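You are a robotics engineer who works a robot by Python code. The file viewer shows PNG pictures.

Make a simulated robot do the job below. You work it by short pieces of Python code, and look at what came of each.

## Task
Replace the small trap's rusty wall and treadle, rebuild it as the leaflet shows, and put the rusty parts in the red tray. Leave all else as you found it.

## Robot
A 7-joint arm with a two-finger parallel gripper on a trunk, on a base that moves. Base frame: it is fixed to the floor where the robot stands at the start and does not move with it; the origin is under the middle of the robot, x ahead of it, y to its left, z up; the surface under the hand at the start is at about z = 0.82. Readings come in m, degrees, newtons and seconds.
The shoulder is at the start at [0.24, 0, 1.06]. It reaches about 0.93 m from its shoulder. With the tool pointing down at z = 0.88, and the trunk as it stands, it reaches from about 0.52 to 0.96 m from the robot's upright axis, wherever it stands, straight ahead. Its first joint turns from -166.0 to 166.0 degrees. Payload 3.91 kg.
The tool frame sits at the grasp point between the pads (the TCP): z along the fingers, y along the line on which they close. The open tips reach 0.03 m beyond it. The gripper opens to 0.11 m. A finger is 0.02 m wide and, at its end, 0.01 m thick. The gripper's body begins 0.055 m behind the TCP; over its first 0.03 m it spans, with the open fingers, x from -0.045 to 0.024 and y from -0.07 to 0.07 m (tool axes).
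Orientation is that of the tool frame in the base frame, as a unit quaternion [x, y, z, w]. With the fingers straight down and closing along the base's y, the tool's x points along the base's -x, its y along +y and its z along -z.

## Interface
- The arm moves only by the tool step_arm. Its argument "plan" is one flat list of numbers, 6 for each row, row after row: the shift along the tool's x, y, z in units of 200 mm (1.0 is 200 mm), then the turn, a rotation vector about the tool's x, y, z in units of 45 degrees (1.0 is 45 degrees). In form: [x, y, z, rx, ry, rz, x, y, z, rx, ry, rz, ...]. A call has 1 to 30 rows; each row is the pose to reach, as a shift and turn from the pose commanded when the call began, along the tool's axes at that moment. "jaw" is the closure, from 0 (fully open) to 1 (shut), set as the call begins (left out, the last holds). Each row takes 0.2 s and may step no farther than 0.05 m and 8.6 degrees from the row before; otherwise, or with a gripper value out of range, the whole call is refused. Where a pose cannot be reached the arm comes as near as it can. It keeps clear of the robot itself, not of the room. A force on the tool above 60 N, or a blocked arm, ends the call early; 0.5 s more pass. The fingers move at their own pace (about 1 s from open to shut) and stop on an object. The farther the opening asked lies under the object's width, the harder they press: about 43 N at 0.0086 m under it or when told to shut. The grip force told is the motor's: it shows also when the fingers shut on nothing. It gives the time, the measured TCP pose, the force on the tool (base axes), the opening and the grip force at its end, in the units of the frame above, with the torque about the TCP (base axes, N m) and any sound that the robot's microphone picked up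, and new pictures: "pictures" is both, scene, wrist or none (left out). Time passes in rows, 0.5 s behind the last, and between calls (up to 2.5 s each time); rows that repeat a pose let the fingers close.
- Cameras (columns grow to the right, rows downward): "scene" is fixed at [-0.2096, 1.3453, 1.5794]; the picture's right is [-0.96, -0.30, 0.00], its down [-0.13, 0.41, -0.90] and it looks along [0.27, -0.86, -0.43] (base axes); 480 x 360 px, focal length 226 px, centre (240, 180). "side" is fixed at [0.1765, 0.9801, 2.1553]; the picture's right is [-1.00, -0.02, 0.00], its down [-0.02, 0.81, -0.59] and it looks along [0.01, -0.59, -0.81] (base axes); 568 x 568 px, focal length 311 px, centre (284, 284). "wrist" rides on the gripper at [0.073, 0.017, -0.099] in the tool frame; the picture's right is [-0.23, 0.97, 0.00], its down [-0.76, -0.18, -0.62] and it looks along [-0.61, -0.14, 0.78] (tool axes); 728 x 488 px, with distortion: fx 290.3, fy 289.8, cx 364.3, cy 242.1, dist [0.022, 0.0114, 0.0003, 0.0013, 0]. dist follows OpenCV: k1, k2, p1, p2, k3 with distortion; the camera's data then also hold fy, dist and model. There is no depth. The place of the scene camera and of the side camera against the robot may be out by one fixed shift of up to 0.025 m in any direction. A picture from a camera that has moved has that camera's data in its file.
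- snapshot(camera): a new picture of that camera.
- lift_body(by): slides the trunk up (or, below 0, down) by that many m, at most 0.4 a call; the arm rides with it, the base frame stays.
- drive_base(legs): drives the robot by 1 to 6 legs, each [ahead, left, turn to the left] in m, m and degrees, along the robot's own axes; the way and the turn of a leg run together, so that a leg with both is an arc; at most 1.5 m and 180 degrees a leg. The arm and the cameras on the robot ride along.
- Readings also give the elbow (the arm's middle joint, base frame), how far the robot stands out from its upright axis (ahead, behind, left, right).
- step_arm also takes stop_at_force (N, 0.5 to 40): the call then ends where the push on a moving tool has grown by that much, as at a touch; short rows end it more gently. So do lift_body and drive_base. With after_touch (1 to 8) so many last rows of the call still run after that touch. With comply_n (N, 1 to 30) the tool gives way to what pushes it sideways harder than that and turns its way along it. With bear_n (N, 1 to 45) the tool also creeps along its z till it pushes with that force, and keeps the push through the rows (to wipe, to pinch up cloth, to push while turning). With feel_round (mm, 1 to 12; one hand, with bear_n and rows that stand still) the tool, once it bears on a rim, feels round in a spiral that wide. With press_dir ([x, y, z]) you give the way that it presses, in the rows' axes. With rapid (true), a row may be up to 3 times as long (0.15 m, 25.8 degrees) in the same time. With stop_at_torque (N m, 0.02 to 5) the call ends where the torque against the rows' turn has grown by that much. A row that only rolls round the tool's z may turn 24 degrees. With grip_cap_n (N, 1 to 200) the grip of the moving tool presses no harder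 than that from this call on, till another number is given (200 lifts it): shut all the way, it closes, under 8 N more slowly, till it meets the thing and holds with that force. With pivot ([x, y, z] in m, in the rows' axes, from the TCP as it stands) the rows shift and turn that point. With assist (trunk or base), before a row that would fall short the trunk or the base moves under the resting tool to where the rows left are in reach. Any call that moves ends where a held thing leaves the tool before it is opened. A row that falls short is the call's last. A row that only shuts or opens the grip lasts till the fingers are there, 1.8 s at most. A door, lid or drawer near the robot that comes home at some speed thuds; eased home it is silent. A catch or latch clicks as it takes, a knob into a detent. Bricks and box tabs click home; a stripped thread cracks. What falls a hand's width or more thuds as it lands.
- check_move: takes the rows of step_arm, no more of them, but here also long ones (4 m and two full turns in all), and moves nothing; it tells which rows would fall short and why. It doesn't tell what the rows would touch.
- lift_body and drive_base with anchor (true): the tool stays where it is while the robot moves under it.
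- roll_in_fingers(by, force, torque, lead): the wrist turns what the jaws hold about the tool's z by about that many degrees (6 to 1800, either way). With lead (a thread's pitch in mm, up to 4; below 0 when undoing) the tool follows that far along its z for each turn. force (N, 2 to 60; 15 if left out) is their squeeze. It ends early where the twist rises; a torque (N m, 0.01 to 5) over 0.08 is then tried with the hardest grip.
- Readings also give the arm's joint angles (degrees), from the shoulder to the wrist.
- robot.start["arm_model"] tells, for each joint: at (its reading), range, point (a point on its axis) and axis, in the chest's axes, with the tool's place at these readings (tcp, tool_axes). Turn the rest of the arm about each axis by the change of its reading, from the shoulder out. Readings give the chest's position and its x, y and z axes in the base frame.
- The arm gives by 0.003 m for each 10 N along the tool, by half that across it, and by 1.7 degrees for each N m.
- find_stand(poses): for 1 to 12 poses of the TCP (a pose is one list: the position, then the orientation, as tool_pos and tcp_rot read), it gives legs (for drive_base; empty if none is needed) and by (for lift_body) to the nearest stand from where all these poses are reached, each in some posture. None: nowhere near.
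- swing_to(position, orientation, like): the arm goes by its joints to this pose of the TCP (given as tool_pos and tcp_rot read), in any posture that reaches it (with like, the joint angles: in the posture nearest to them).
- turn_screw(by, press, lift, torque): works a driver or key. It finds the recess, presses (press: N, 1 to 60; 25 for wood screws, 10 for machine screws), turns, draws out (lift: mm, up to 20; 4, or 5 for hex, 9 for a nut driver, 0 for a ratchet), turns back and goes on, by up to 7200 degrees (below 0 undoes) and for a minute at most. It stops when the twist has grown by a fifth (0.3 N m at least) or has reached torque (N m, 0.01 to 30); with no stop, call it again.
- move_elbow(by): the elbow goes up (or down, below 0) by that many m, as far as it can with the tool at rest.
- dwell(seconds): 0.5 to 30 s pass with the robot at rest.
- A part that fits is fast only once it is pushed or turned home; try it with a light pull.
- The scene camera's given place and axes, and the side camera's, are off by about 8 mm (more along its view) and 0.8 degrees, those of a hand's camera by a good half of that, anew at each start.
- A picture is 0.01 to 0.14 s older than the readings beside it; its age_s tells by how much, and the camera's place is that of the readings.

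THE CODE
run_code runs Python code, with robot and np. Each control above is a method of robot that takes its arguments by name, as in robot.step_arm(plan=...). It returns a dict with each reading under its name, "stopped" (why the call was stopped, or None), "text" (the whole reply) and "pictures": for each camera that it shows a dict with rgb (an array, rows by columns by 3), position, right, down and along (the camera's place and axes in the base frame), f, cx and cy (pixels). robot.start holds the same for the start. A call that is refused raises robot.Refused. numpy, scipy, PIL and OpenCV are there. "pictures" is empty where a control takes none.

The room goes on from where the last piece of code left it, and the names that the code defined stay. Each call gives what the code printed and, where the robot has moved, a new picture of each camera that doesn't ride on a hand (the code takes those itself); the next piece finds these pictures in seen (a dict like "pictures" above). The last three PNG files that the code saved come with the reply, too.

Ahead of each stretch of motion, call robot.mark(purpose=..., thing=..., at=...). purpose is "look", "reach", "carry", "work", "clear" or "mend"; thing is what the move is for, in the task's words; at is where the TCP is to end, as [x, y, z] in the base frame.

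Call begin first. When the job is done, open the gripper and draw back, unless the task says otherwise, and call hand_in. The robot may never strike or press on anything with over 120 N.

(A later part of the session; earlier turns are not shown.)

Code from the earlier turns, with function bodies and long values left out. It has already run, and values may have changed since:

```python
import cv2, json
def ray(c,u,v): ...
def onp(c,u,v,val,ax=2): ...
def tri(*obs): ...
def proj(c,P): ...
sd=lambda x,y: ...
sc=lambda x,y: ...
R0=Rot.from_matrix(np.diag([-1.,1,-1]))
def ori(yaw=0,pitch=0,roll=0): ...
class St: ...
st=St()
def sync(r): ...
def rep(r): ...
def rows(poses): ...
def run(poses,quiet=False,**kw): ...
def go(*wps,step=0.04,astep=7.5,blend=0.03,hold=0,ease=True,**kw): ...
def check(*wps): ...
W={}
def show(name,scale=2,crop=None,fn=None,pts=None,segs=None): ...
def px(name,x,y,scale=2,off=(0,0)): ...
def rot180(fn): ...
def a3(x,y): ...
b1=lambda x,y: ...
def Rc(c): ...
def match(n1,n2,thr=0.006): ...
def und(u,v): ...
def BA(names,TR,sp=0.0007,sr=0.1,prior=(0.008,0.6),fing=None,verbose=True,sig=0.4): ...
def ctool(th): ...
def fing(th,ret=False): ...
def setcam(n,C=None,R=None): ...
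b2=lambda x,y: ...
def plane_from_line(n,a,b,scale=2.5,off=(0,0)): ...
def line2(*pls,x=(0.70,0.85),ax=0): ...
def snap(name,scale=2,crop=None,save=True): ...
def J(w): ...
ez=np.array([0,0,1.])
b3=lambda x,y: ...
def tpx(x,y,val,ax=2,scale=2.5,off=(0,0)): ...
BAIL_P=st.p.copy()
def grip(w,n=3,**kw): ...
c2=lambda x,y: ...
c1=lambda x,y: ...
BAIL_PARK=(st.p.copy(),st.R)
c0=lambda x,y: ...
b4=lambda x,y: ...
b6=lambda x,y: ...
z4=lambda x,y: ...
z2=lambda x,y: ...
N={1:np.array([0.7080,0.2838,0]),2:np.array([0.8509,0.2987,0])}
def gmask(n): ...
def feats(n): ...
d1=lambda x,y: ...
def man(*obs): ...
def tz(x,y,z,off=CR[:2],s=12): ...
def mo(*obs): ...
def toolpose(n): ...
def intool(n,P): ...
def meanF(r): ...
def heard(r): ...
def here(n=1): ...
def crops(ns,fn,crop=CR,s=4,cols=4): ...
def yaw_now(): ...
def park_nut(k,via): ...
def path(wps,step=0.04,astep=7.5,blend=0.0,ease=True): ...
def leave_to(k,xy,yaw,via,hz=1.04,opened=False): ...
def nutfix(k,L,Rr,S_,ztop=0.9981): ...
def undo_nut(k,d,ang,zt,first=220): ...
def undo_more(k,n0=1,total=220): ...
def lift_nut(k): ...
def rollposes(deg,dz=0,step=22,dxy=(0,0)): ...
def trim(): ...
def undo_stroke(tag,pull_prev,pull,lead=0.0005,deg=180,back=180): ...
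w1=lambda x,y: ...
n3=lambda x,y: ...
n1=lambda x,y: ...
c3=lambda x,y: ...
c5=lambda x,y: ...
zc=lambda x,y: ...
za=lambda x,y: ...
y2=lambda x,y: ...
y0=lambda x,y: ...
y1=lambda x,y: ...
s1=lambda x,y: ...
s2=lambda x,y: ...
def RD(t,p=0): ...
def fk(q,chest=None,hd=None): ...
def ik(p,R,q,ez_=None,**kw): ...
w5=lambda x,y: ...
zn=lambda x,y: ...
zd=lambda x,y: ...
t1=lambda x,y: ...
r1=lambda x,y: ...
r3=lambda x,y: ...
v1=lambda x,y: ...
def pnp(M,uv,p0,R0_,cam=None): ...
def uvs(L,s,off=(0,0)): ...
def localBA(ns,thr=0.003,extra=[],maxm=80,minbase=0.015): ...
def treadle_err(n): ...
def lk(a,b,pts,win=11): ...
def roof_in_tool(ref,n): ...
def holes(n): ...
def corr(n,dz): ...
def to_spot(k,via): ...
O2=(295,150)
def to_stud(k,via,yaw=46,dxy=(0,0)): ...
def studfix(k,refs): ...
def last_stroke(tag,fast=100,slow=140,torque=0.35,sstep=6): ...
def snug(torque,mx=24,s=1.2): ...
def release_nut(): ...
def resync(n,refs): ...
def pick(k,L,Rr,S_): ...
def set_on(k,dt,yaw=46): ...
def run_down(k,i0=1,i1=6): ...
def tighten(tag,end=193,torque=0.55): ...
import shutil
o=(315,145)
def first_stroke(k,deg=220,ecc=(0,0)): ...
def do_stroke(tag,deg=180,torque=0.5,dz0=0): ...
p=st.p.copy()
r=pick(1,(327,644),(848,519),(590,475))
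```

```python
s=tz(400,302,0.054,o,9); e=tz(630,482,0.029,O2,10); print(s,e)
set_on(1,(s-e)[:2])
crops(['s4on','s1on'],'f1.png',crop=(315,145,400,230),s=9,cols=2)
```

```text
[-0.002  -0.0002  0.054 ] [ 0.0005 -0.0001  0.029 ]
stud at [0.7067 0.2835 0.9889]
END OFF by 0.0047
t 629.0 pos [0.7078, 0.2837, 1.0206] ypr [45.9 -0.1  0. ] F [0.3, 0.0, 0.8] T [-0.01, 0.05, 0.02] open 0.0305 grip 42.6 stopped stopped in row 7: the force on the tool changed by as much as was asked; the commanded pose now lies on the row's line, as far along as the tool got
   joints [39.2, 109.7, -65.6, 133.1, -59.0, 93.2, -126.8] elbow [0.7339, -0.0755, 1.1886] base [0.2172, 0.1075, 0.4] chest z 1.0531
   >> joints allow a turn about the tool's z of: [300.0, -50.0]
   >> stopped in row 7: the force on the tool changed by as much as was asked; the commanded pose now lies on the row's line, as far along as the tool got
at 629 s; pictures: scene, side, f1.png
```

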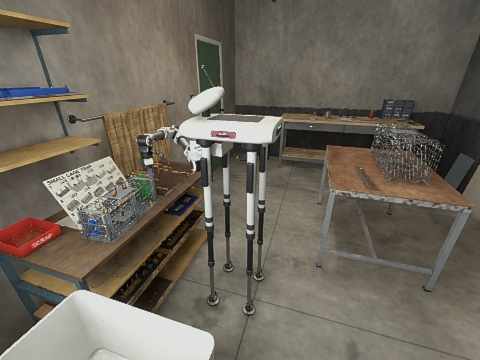

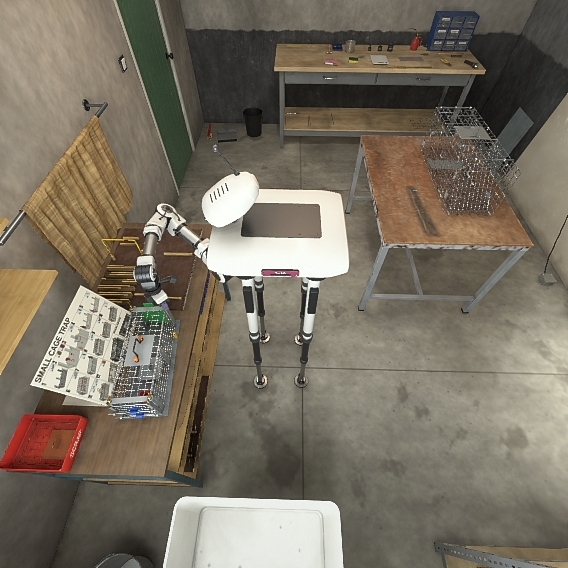

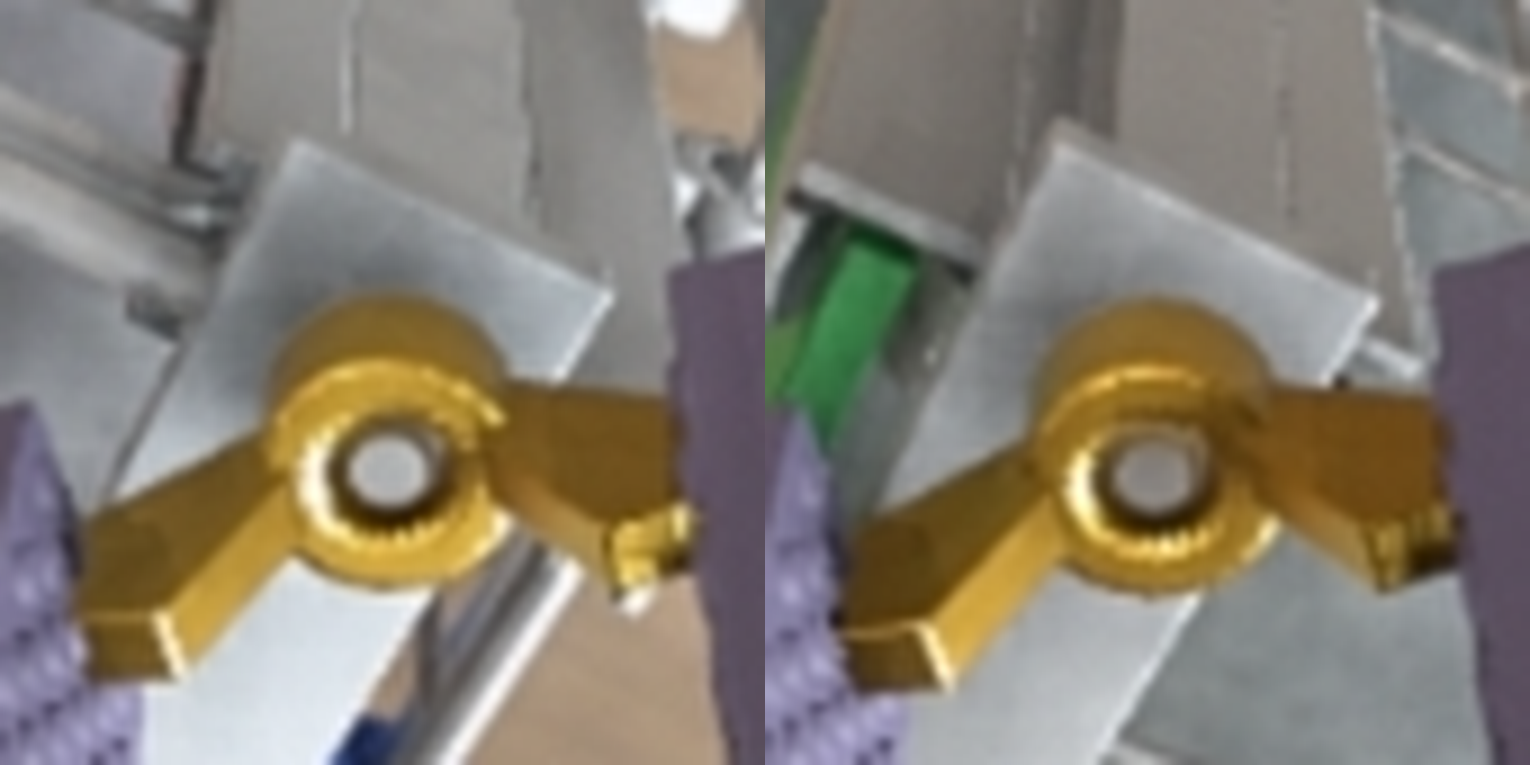

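```python
r=first_stroke(1,ecc=(0.0002,0))
if not r['stopped'] and np.linalg.norm(r['ft_force'])<9: run_down(1,1,6)
```

```text
first t 631.8 [0.7078, 0.2837, 1.0202] F [1.4, -3.9, 3.8] T [0.01, 0.02, 0.05] 0.0305 None []
t1_1 t 637.6 z 1.0189 [0.7074, 0.2843, 1.0182] yaw -173.7 F [3.1, 1.7, -0.3] Tz 0.04 open 0.0308 None []
t1_2 t 643.4 z 1.0184 [0.7074, 0.2828, 1.0189] yaw -173.8 F [0.1, 0.2, 0.8] Tz 0.03 open 0.0308 None []
t1_3 t 649.2 z 1.0179 [0.7075, 0.2828, 1.0188] yaw -173.9 F [-2.5, -0.7, 3.2] Tz 0.02 open 0.0306 None []
t1_4 t 655.2 z 1.0174 [0.7077, 0.2828, 1.0185] yaw -173.9 F [0.5, -0.5, 2.5] Tz 0.02 open 0.0309 None []
t1_5 t 660.8 z 1.0169 [0.7065, 0.2849, 1.017] yaw -173.7 F [1.0, 1.0, -0.5] Tz 0.02 open 0.031 None []
t1_6 t 666.5 z 1.0164 [0.7084, 0.2832, 1.018] yaw -173.8 F [2.9, 1.9, 1.3] Tz 0.02 open 0.0306 None []
at 667 s; pictures: scene, side, f1.png
```

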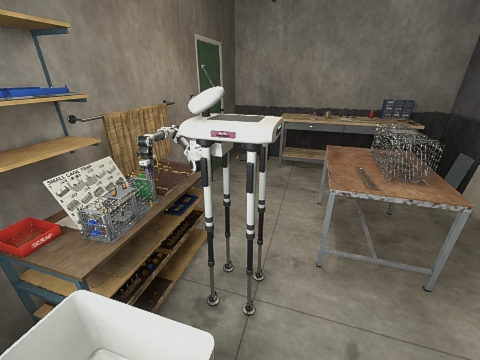

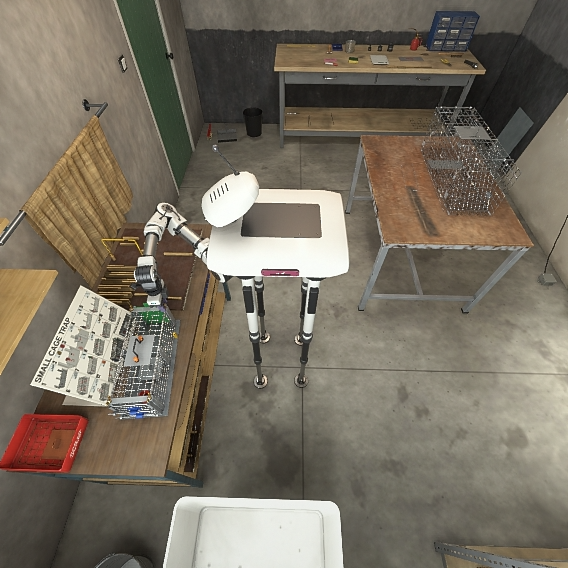

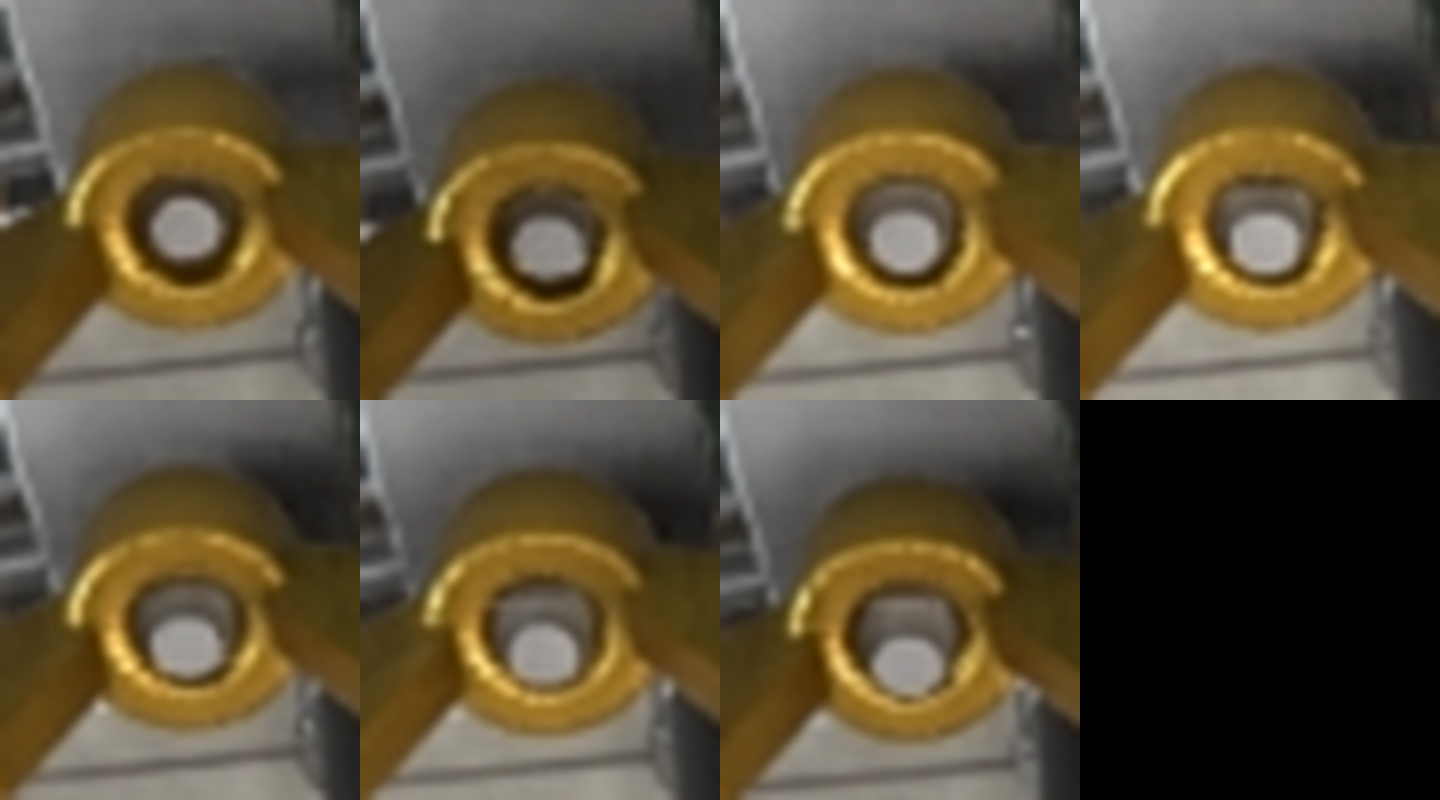

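```python
r=tighten('t1_7',end=191)
print([k for k in W if k.startswith('b')])
for n in [k for k in W if k.startswith('b')]:
    p,R=toolpose(n); print(n,np.round(p,4),np.round((R*R0.inv()).as_euler('ZYX',degrees=True),2),np.round(W[n]['tcp'],4),np.round(W[n]['cmd'][0],4),W[n]['open'])
print(BAIL_PARK,BAIL_P)
```

```text
t1_7 t 677.2 z 1.0159 [0.7084, 0.2832, 1.0175] yaw 175.8 F [1.1, -3.1, 3.5] T [-0.05, -0.06, 0.37] open 0.0306 None [] 102.9
['b1', 'b2', 'b3', 'b4', 'b5', 'b6']
Traceback (most recent call last):
  File "code137", line 4, in <module>
    p,R=toolpose(n); print(n,np.round(p,4),np.round((R*R0.inv()).as_euler('ZYX',degrees=True),2),np.round(W[n]['tcp'],4),np.round(W[n]['cmd'][0],4),W[n]['open'])
                                                                                                                                  ~~~~^^^^^^^
KeyError: 'cmd'
at 677 s; pictures: scene, side, f2.png
```

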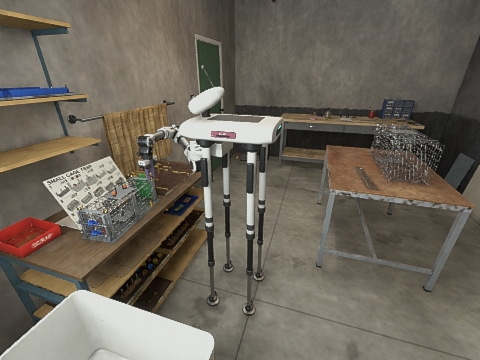

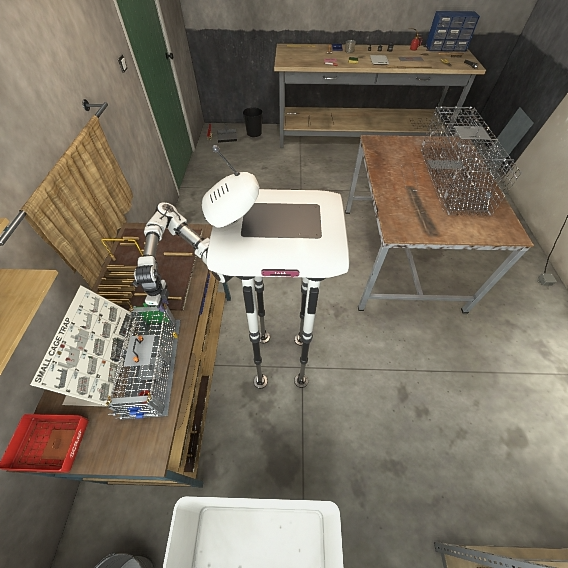

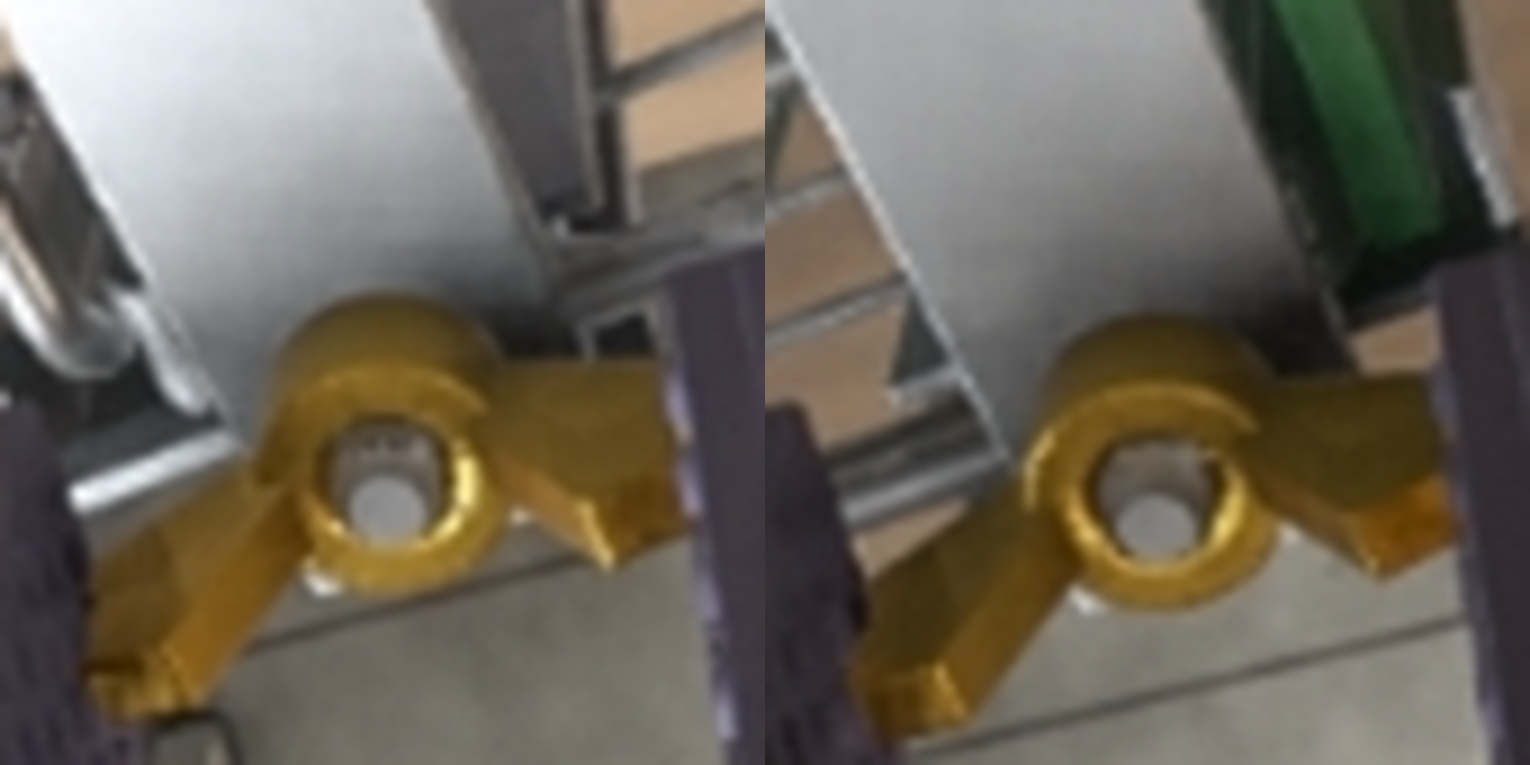

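```python
print(list(W.keys()))
for n in ['b1','b2','b3','b4','b5','b6']+[k for k in W if k.startswith('p')]:
    p,R=toolpose(n); print(n,np.round(p,4),np.round((R*R0.inv()).as_euler('ZYX',degrees=True),2),W[n].get('tcp'),W[n].get('open'))
print(BAIL_PARK,BAIL_P)
show('b5',2); show('b6',2)
```

```text
['a1', 'a2', 'a3', 'b1', 'b2', 'a0', 'b3', 'b4', 'b5', 'b6', 'c0', 'c1', 'c2', 'c3', 'c4', 'c5', 'd1', 'd2', 'd3', 'd4', 'd5', 'u2_1', 'u2_1b', 'u2_2', 'u2_3', 'u2_4', 'u2_5', 'u2_6', 'u2_7', 'u2_8', 'n2up', 'n2park', 'n1h', 'u1_g', 'u1_1', 'u1_2', 'u1_3', 'u1_4', 'u1_5', 'u1_6', 'u1_7', 'n1up', 'n1park', 'n3h', 'u3_g', 'u3_1', 'u3_2', 'u3_3', 'u3_4', 'u3_5', 'u3_6', 'u3_7', 'n3up', 'n3park', 'n4h', 'u4_g', 'u4_1', 'u4_2', 'u4_3', 'u4_4', 'u4_5', 'u4_6', 'u4_7', 'n4up', 'n4park', 'r1', 'r2', 'r3', 'r4', 'r5', 'r6', 'w1', 'w2', 'w3', 'w4', 'w5', 'w6', 'w7', 'w8', 't1', 't2', 't3', 't4', 't5', 't6', 't7', 'v1', 'v2', 'v3', 'v4', 'v5', 'v6', 'v7', 'v8', 'v9', 'x1', 'x2', 'x3', 'x4', 'x5', 'x6', 'x7', 'y1', 'y2', 'y3', 'y4', 'y5', 'y6', 'g4h', 'g4', 's4h', 's4on', 't4_0', 't4_1', 't4_2', 't4_3', 't4_4', 't4_5', 't4_6', 't4_7', 't4_8', 't4_9', 'g2h', 'g2', 's2h', 's2on', 't2_0', 't2_1', 't2_2', 't2_3', 't2_4', 't2_5', 't2_6', 't2_7', 'g3h', 'g3', 's3h', 's3on', 't3_0', 't3_1', 't3_2', 't3_3', 't3_4', 't3_5', 't3_6', 't3_7', 'g1h', 'g1', 's1h', 's1on', 't1_0', 't1_1', 't1_2', 't1_3', 't1_4', 't1_5', 't1_6', 't1_7']
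b1 [0.7288 0.4808 1.0907] [-0.16  9.63 -0.32] [0.7294 0.48   1.0911] None
b2 [0.7445 0.3479 1.0859] [5.24 0.04 0.1 ] [0.7444 0.3488 1.0869] None
b3 [0.749  0.3527 1.0258] [ 6.08  0.05 -0.13] [0.7499 0.3528 1.0268] 0.0241
b4 [0.7487 0.3529 1.0069] [ 6.17  0.04 -0.14] [0.7491 0.3529 1.0066] 0.0241
b5 [0.7486 0.3532 1.0073] [ 5.99  0.11 -0.2 ] [0.749  0.3534 1.0066] 0.0033
b6 [0.7488 0.3521 1.0476] [ 6.2   0.19 -0.03] [0.7491 0.352  1.046 ] 0.0033
(array([ 1.0257, -0.1117,  1.0126]), Rotation.from_matrix(array([[-1.   , -0.008,  0.002],
                            [-0.008,  1.   , -0.004],
                            [-0.002, -0.004, -1.   ]]))) [0.7491 0.3529 1.0066]
at 677 s; pictures: b5.png, b6.png
```

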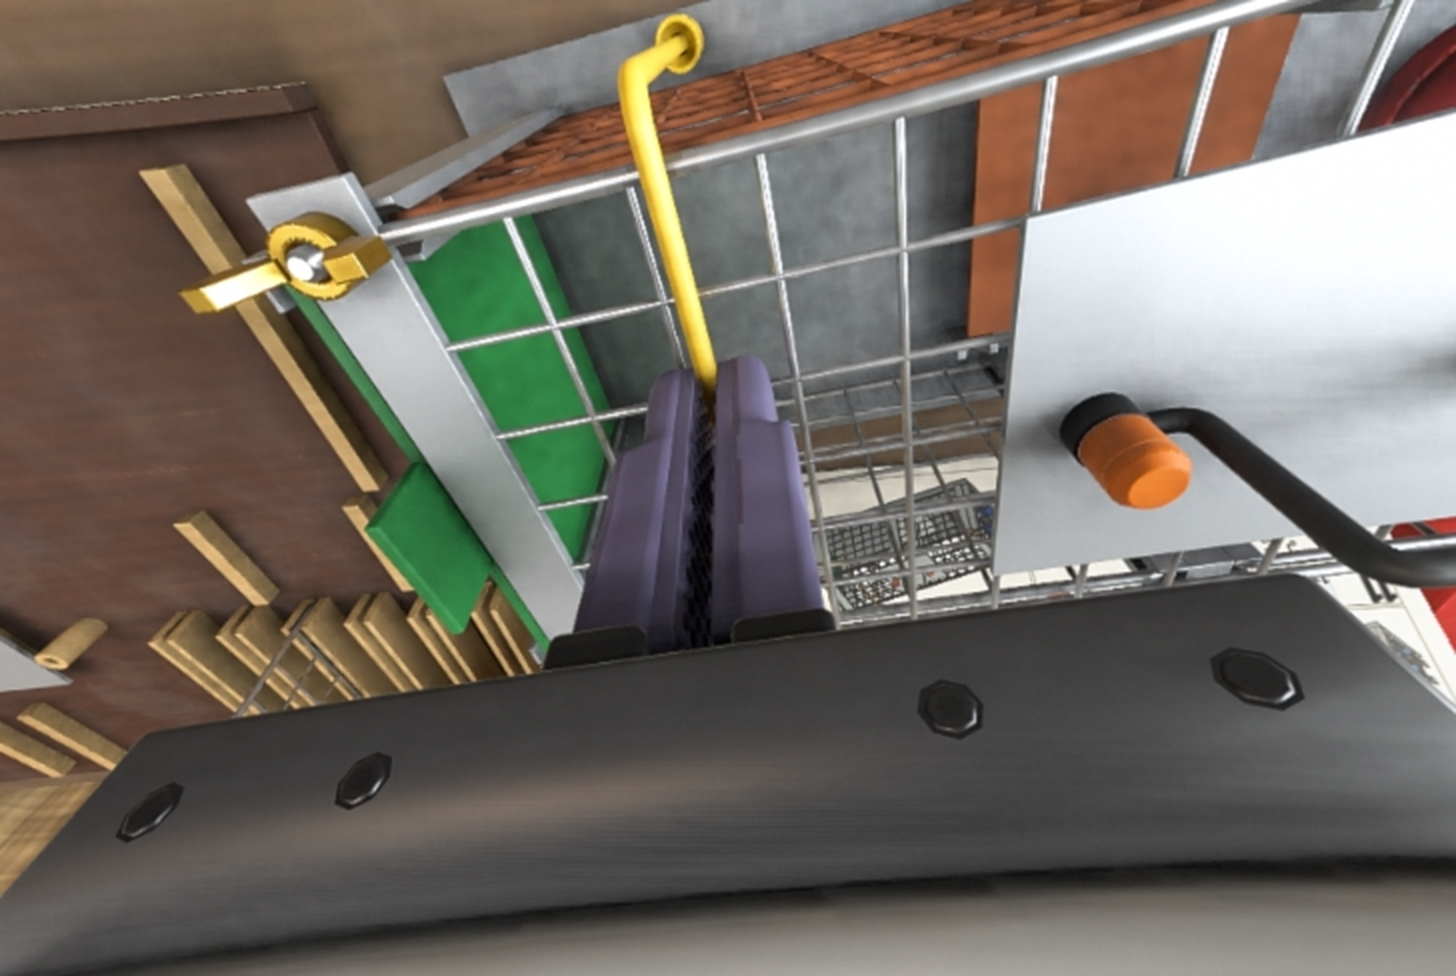

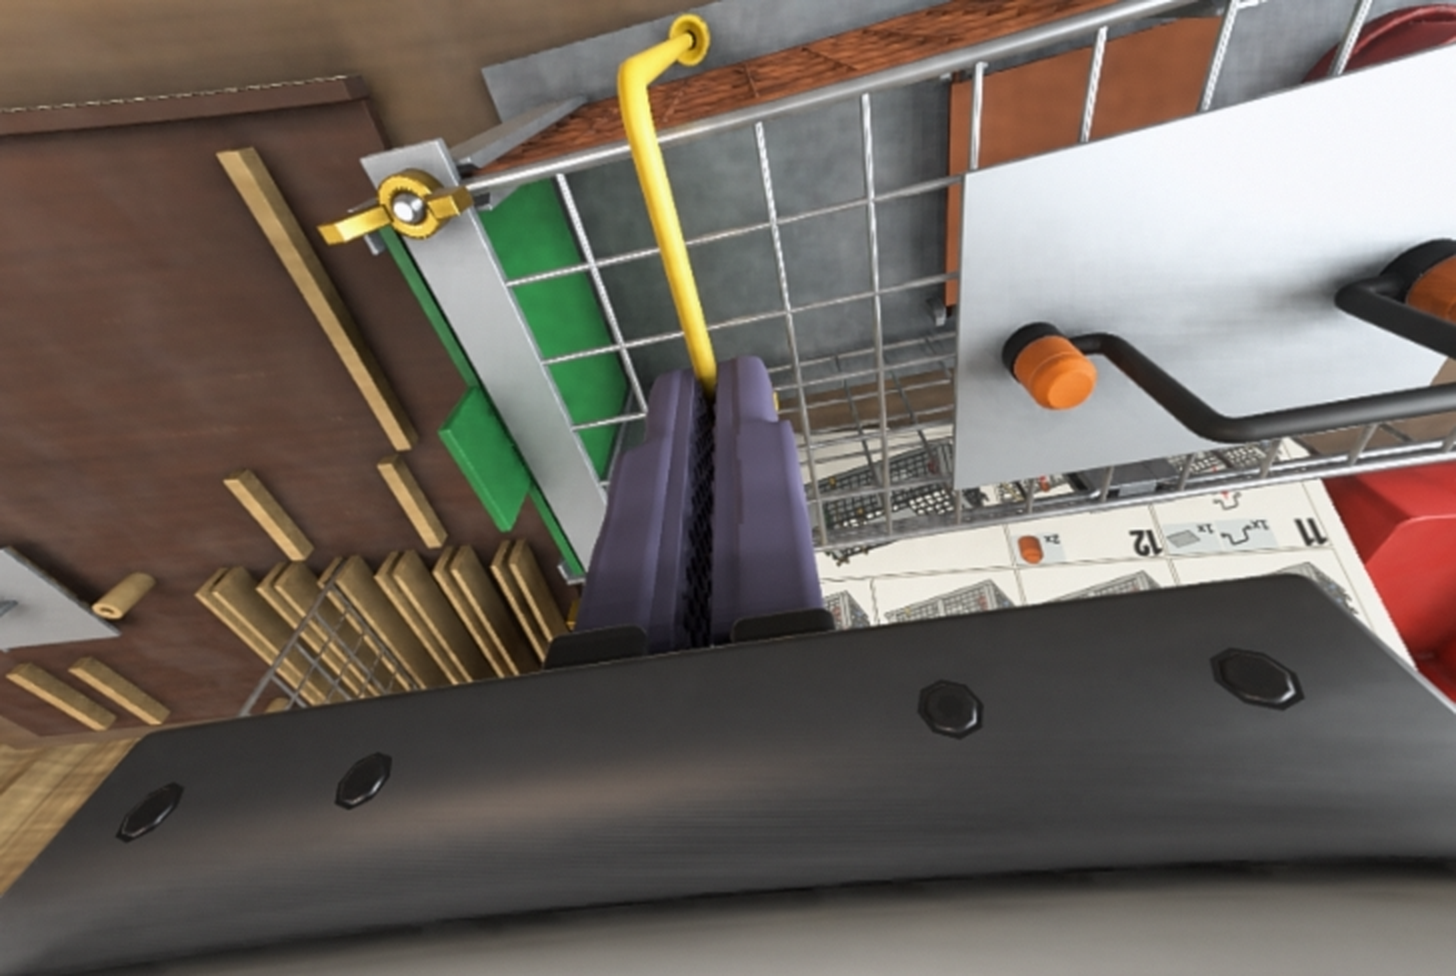

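```python
for n in ['c0','c1','c2','c3','c4','c5']:
    p,R=toolpose(n); print(n,np.round(p,4),np.round((R*R0.inv()).as_euler('ZYX',degrees=True),2),W[n].get('tcp'),W[n].get('open'))
show('c4',2); show('c5',2); show('c3',2)
pB,RB=BAIL_PARK
check((st.p+ez*0.07,st.R),([0.85,0.10,1.10],ori(-90)),(pB+ez*0.07,RB),(pB,RB))
```

```text
c0 [0.7529 0.3519 1.2018] [5.95 0.72 0.14] [0.7508 0.3523 1.2004] 0.0033
c1 [0.8388 0.1766 1.2   ] [ 5.8   0.16 -0.01] [0.8398 0.1768 1.2   ] 0.0033
c2 [ 0.9991 -0.0677  1.0851] [-0.02  0.26 -0.04] [ 0.9991 -0.0675  1.0848] 0.0033
c3 [ 1.0271 -0.111   1.042 ] [ 0.46 -0.16 -0.08] [ 1.0276 -0.1108  1.0419] 0.0033
c4 [ 1.0254 -0.1091  1.0123] [ 0.44 -0.12 -0.21] [ 1.0257 -0.1117  1.0126] 0.0033
c5 [ 1.0248 -0.1125  1.0616] [ 0.53 -0.23 -0.08] [ 1.0267 -0.1122  1.0612] 0.0244
would fall short: row 3, 4 (row 3: joint 2, 7 at its end (1 is at the shoulder); short by 0.012 m and 14.0 degrees; another posture of the arm reaches the last pose; with assist the robot looks for a place from which the rows are in reach)
at 677 s; pictures: scene, side, c4.png, c5.png, c3.png
```

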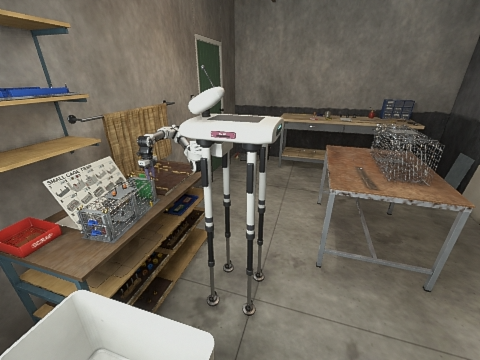

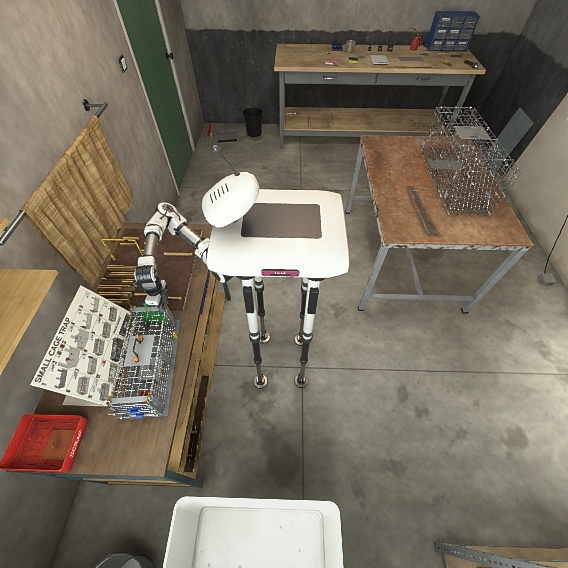

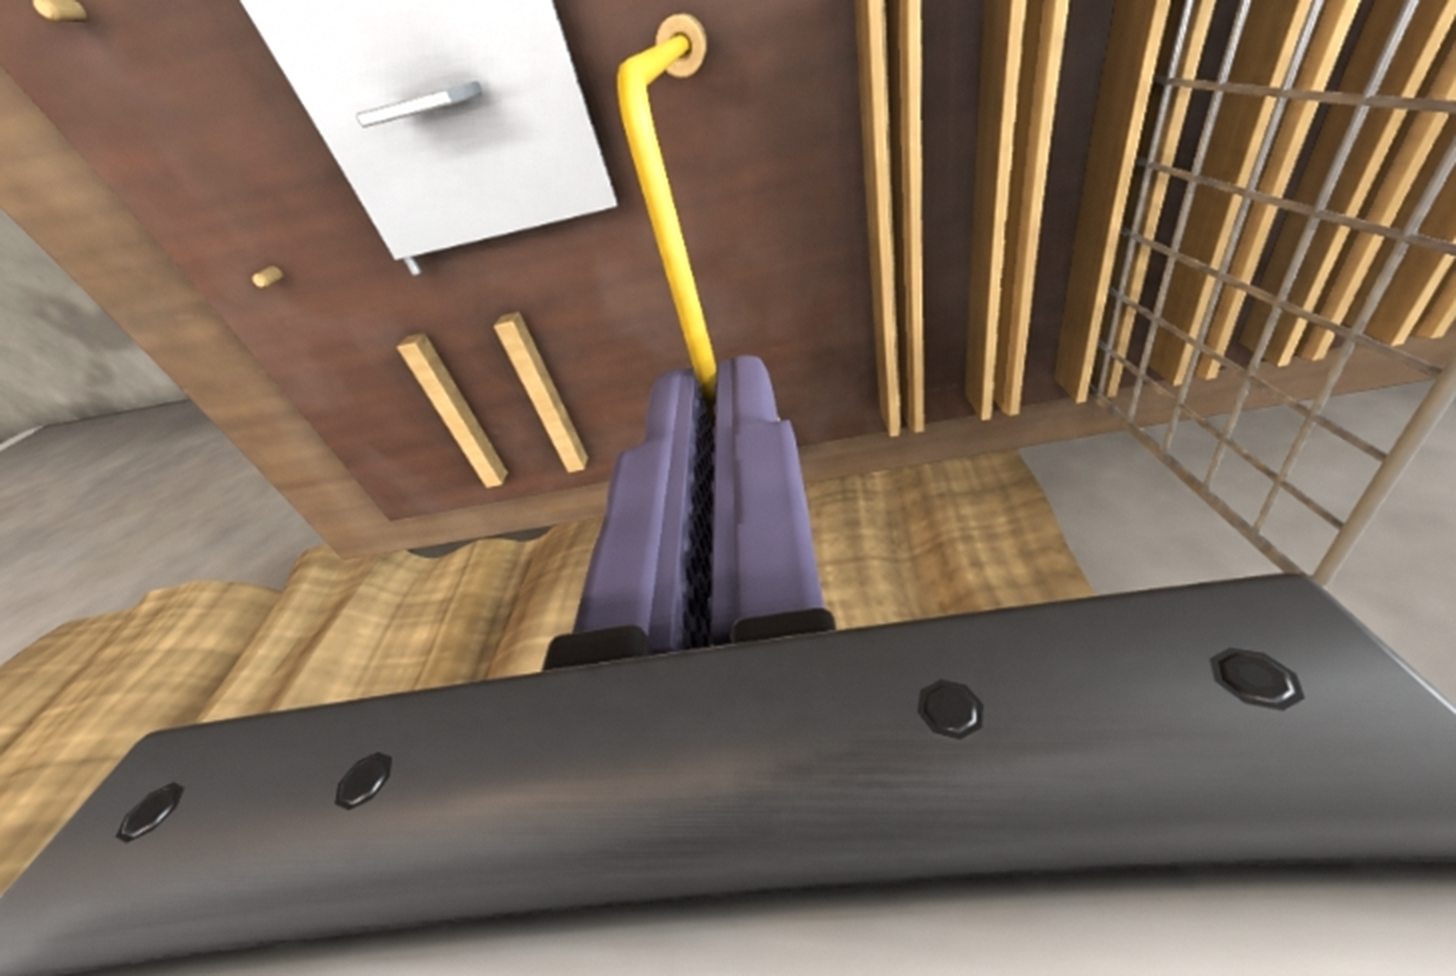

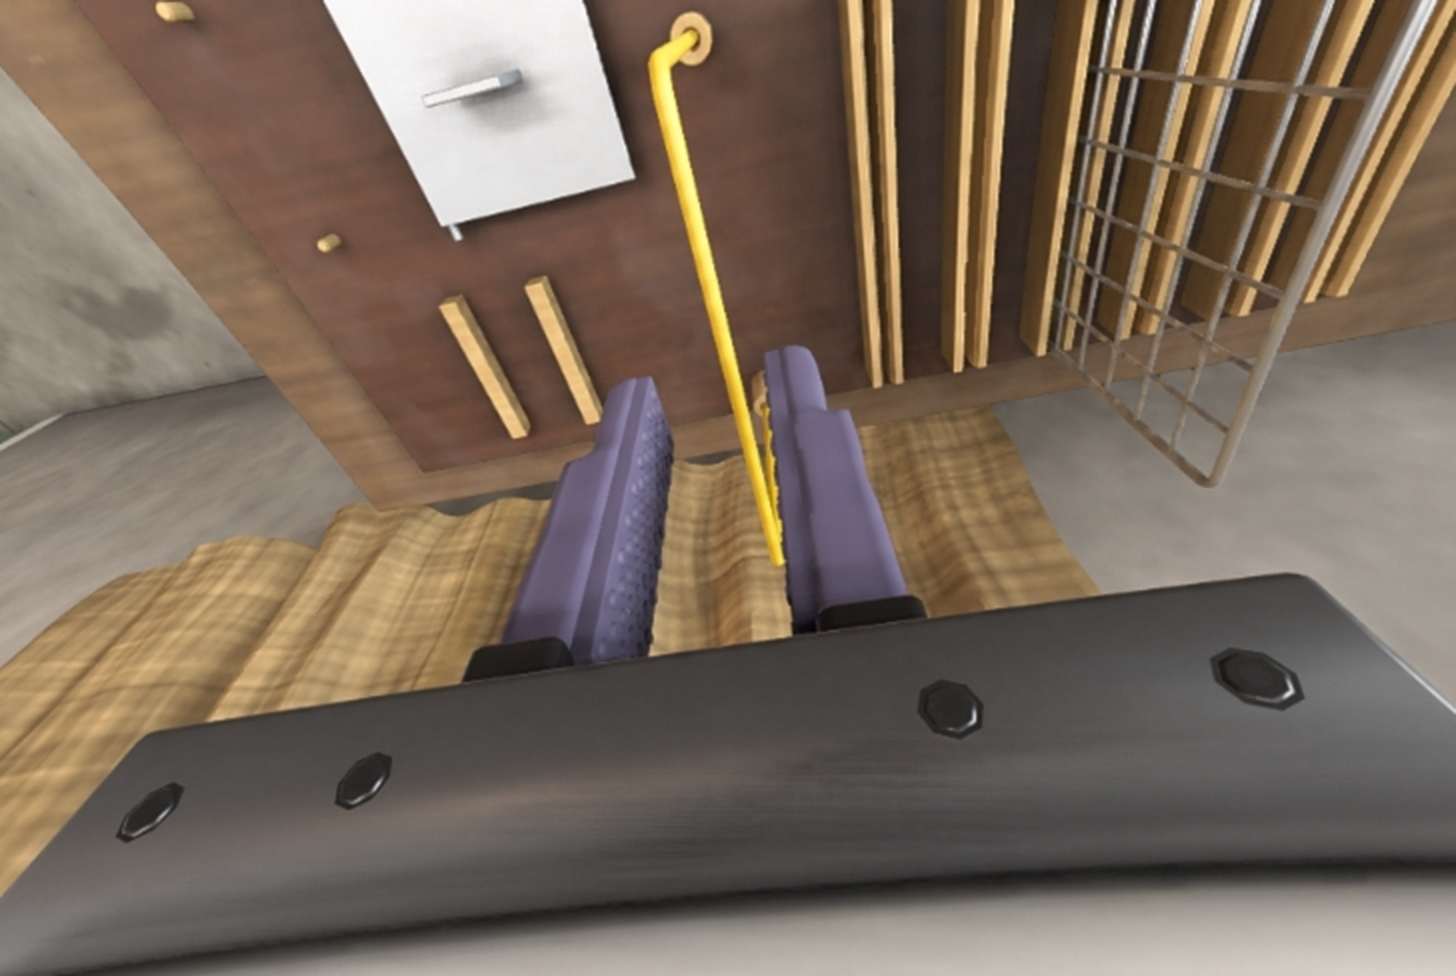

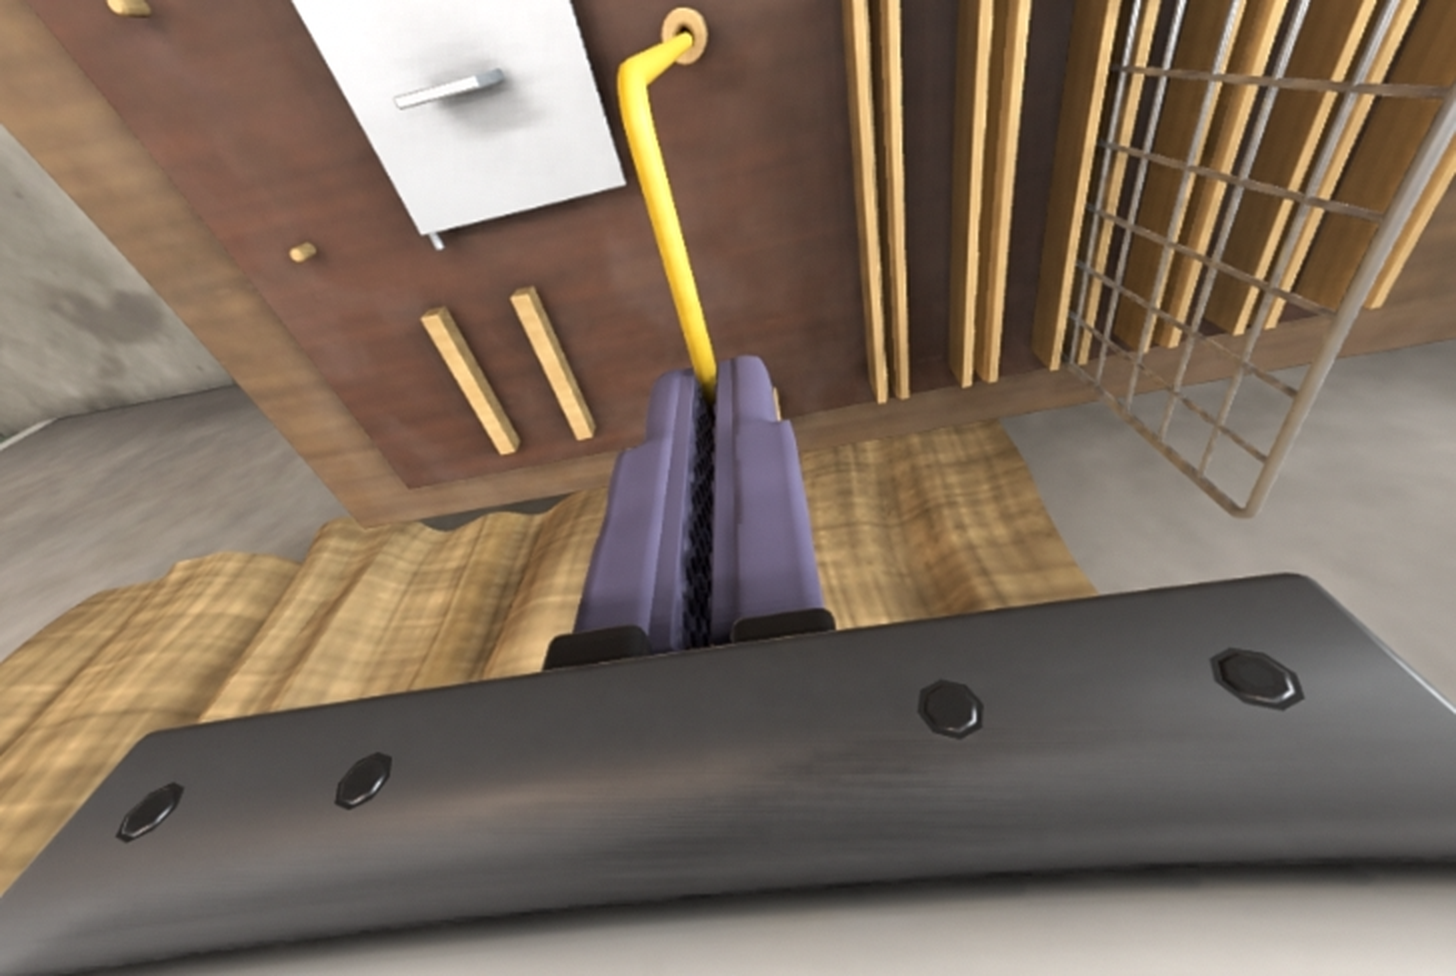

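```python
print([ (j['range']) for j in robot.start['arm_model']['joints']] if 'joints' in robot.start['arm_model'] else robot.start['arm_model'])
print(st.r['joint angles'], st.r['chest position'])
up=(st.p+ez*0.07,st.R)
def tryit(name,*w):
    ps=path(list(w),0.045,8,0.05)
    r=robot.check_move(plan=rows([(np.array(x[0],float),x[1]) for x in w])); print(name,':',r['text'])
tryit('a',up,([0.85,0.10,1.07],ori(-90)),(pB+ez*0.04,RB),(pB,RB))
tryit('b',up,([0.80,0.05,1.07],ori(-90)),([0.92,-0.11,1.05],ori(-10)),(pB+ez*0.03,RB),(pB,RB))
tryit('c',up,([0.85,0.10,1.07],ori(-90)),(pB+ez*0.04,ori(-15)),(pB,ori(-15)))
tryit('d',up,([0.85,0.10,1.07],ori(-180)),(pB+ez*0.04,ori(-179.5)),(pB,ori(-179.5)),(pB+ez*0.19,ori(-179.5)),(BAIL_P+ez*0.19,ori(-174)),(BAIL_P,ori(-174)))
print(robot.find_stand(poses=[list(pB)+list(RB.as_quat()),list(pB+ez*0.06)+list(RB.as_quat()),list(BAIL_P)+list(ori(6).as_quat()),list(BAIL_P+ez*0.19)+list(ori(6).as_quat())])['text'])
```

```text
{'at': [57.28, 100.01, -71.0, 112.65, -73.03, 103.22, -120.98], 'range': [[-164.0, 164.0], [-66.0, 124.0], [-147.0, 147.0], [2.0, 147.0], [-164.0, 164.0], [-115.0, 115.0], [-172.0, 172.0]], 'point': [[0.1, 0.0, 0.1], [0.1, 0.0, 0.0], [0.1575, -0.0895, 0.0188], [0.3186, -0.2786, 0.0739], [0.404, -0.2018, 0.1103], [0.5267, 0.0026, 0.1663], [0.5267, 0.0026, 0.0963]], 'axis': [[0.0, 0.0, -1.0], [-0.8413, -0.5405, 0.0], [0.5323, -0.8285, 0.1739], [-0.3628, -0.0377, 0.9311], [0.5009, 0.8347, 0.229], [-0.8575, 0.5145, 0.0002], [0.0, 0.0004, -1.0]], 'slides': [False, False, False, False, False, False, False], 'tcp': [0.5267, 0.0026, -0.0387], 'tool_axes': [[-1.0, -0.0003, 0.0], [-0.0003, 1.0, 0.0004], [0.0, 0.0004, -1.0]]}
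[39.9, 110.9, -66.3, 133.6, -59.2, 91.5, 102.9] [0.3555, 0.1103, 1.0514]
a : would fall short: row 3, 4 (row 3: joint 2, 7 at its end (1 is at the shoulder); short by 0.012 m and 14.0 degrees; another posture of the arm reaches the last pose; with assist the robot looks for a place from which the rows are in reach)
b : would fall short: row 4, 5 (row 4: joint 2, 7 at its end (1 is at the shoulder); short by 0.003 m and 12.0 degrees; another posture of the arm reaches the last pose; with assist the robot looks for a place from which the rows are in reach)
c : every row is in reach
d : every row is in reach
legs: [[0.075, -0.075, 0.0]]
by: 0.0
at 677 s; pictures: scene, side
```

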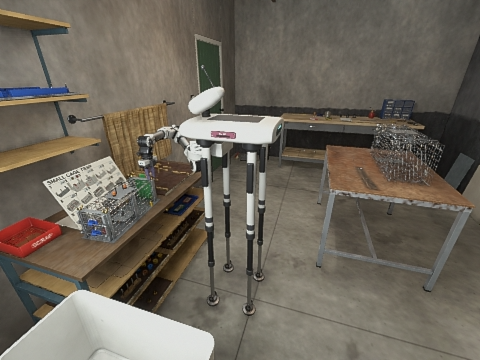

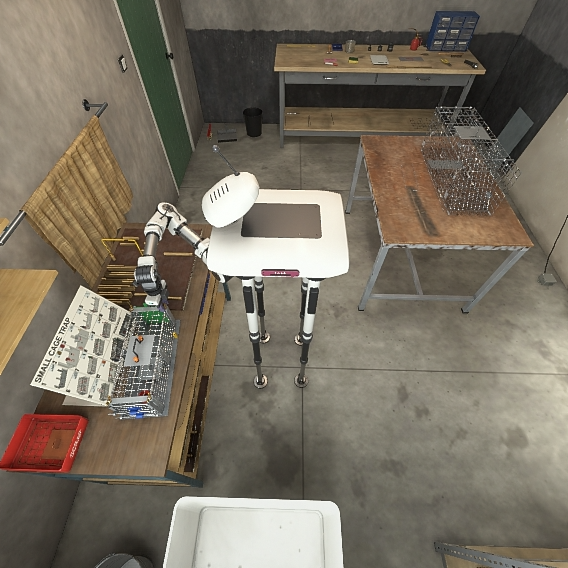

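```python
def anymatch(n1,n2,thr=0.002):
    k1,d1=feats(n1);k2,d2=feats(n2); out=[]
    for m,m2 in cv2.BFMatcher().knnMatch(d1,d2,k=2):
        if m.distance<0.75*m2.distance:
            a=np.array(k1[m.queryIdx].pt)-.25;b=np.array(k2[m.trainIdx].pt)-.25
            p,e=tri((W[n1],*a),(W[n2],*b))
            if max(e)<thr: out.append(np.r_[p,a])
    return np.array(out)
for a,b in [('c2','c4'),('c2','c3'),('c4','c5'),('c1','c2')]:
    M=anymatch(a,b); M=M[(M[:,0]>1.16)&(M[:,2]>0.83)&(M[:,0]<1.6)]
    print(a,b,len(M)); print(np.round(M[np.argsort(M[:,0])][:8],3))
show('c2',2); show('c1',2)
```

```text
c2 c4 114
[[  1.192  -0.427   0.841 169.493 276.635]
 [  1.209  -0.455   0.858 154.934 294.287]
 [  1.21   -0.561   0.848 100.16  300.223]
 [  1.211  -0.466   0.835 156.942 285.59 ]
 [  1.212  -0.59    0.832  92.561 296.194]
 [  1.214  -0.414   0.864 177.691 294.941]
 [  1.214  -0.454   0.861 155.911 297.788]
 [  1.214  -0.457   0.835 163.475 286.013]]
c2 c3 171
[[  1.187  -0.436   0.839 163.515 274.384]
 [  1.2    -0.387   0.846 194.032 278.259]
 [  1.202  -0.399   0.877 177.691 294.941]
 [  1.202  -0.443   0.881 149.923 301.487]
 [  1.206  -0.443   0.86  159.379 292.571]
 [  1.207  -0.488   0.857 136.067 296.04 ]
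 [  1.209  -0.454   0.858 154.934 294.287]
 [  1.209  -0.465   0.837 156.942 285.59 ]]
c4 c5 112
[[  1.209  -0.454   0.881 125.62  331.26 ]
 [  1.211  -0.45    0.864 138.301 319.869]
 [  1.212  -0.458   0.87  130.167 325.259]
 [  1.212  -0.463   0.875 123.736 328.948]
 [  1.215  -0.462   0.883 122.087 335.976]
 [  1.215  -0.463   0.852 137.17  315.7  ]
 [  1.216  -0.459   0.833 148.354 304.523]
 [  1.216  -0.459   0.833 148.354 304.523]]
c1 c2 78
[[  1.166  -0.31    0.832 157.366 273.047]
 [  1.208  -0.407   0.87  115.167 303.908]
 [  1.208  -0.453   0.873  93.233 307.272]
 [  1.209  -0.449   0.856 101.599 300.748]
 [  1.209  -0.455   0.858  98.162 301.905]
 [  1.212  -0.413   0.918  97.278 324.324]
 [  1.213  -0.438   0.919  84.774 325.89 ]
 [  1.214  -0.56    0.898  34.552 323.431]]
at 677 s; pictures: c2.png, c1.png
```

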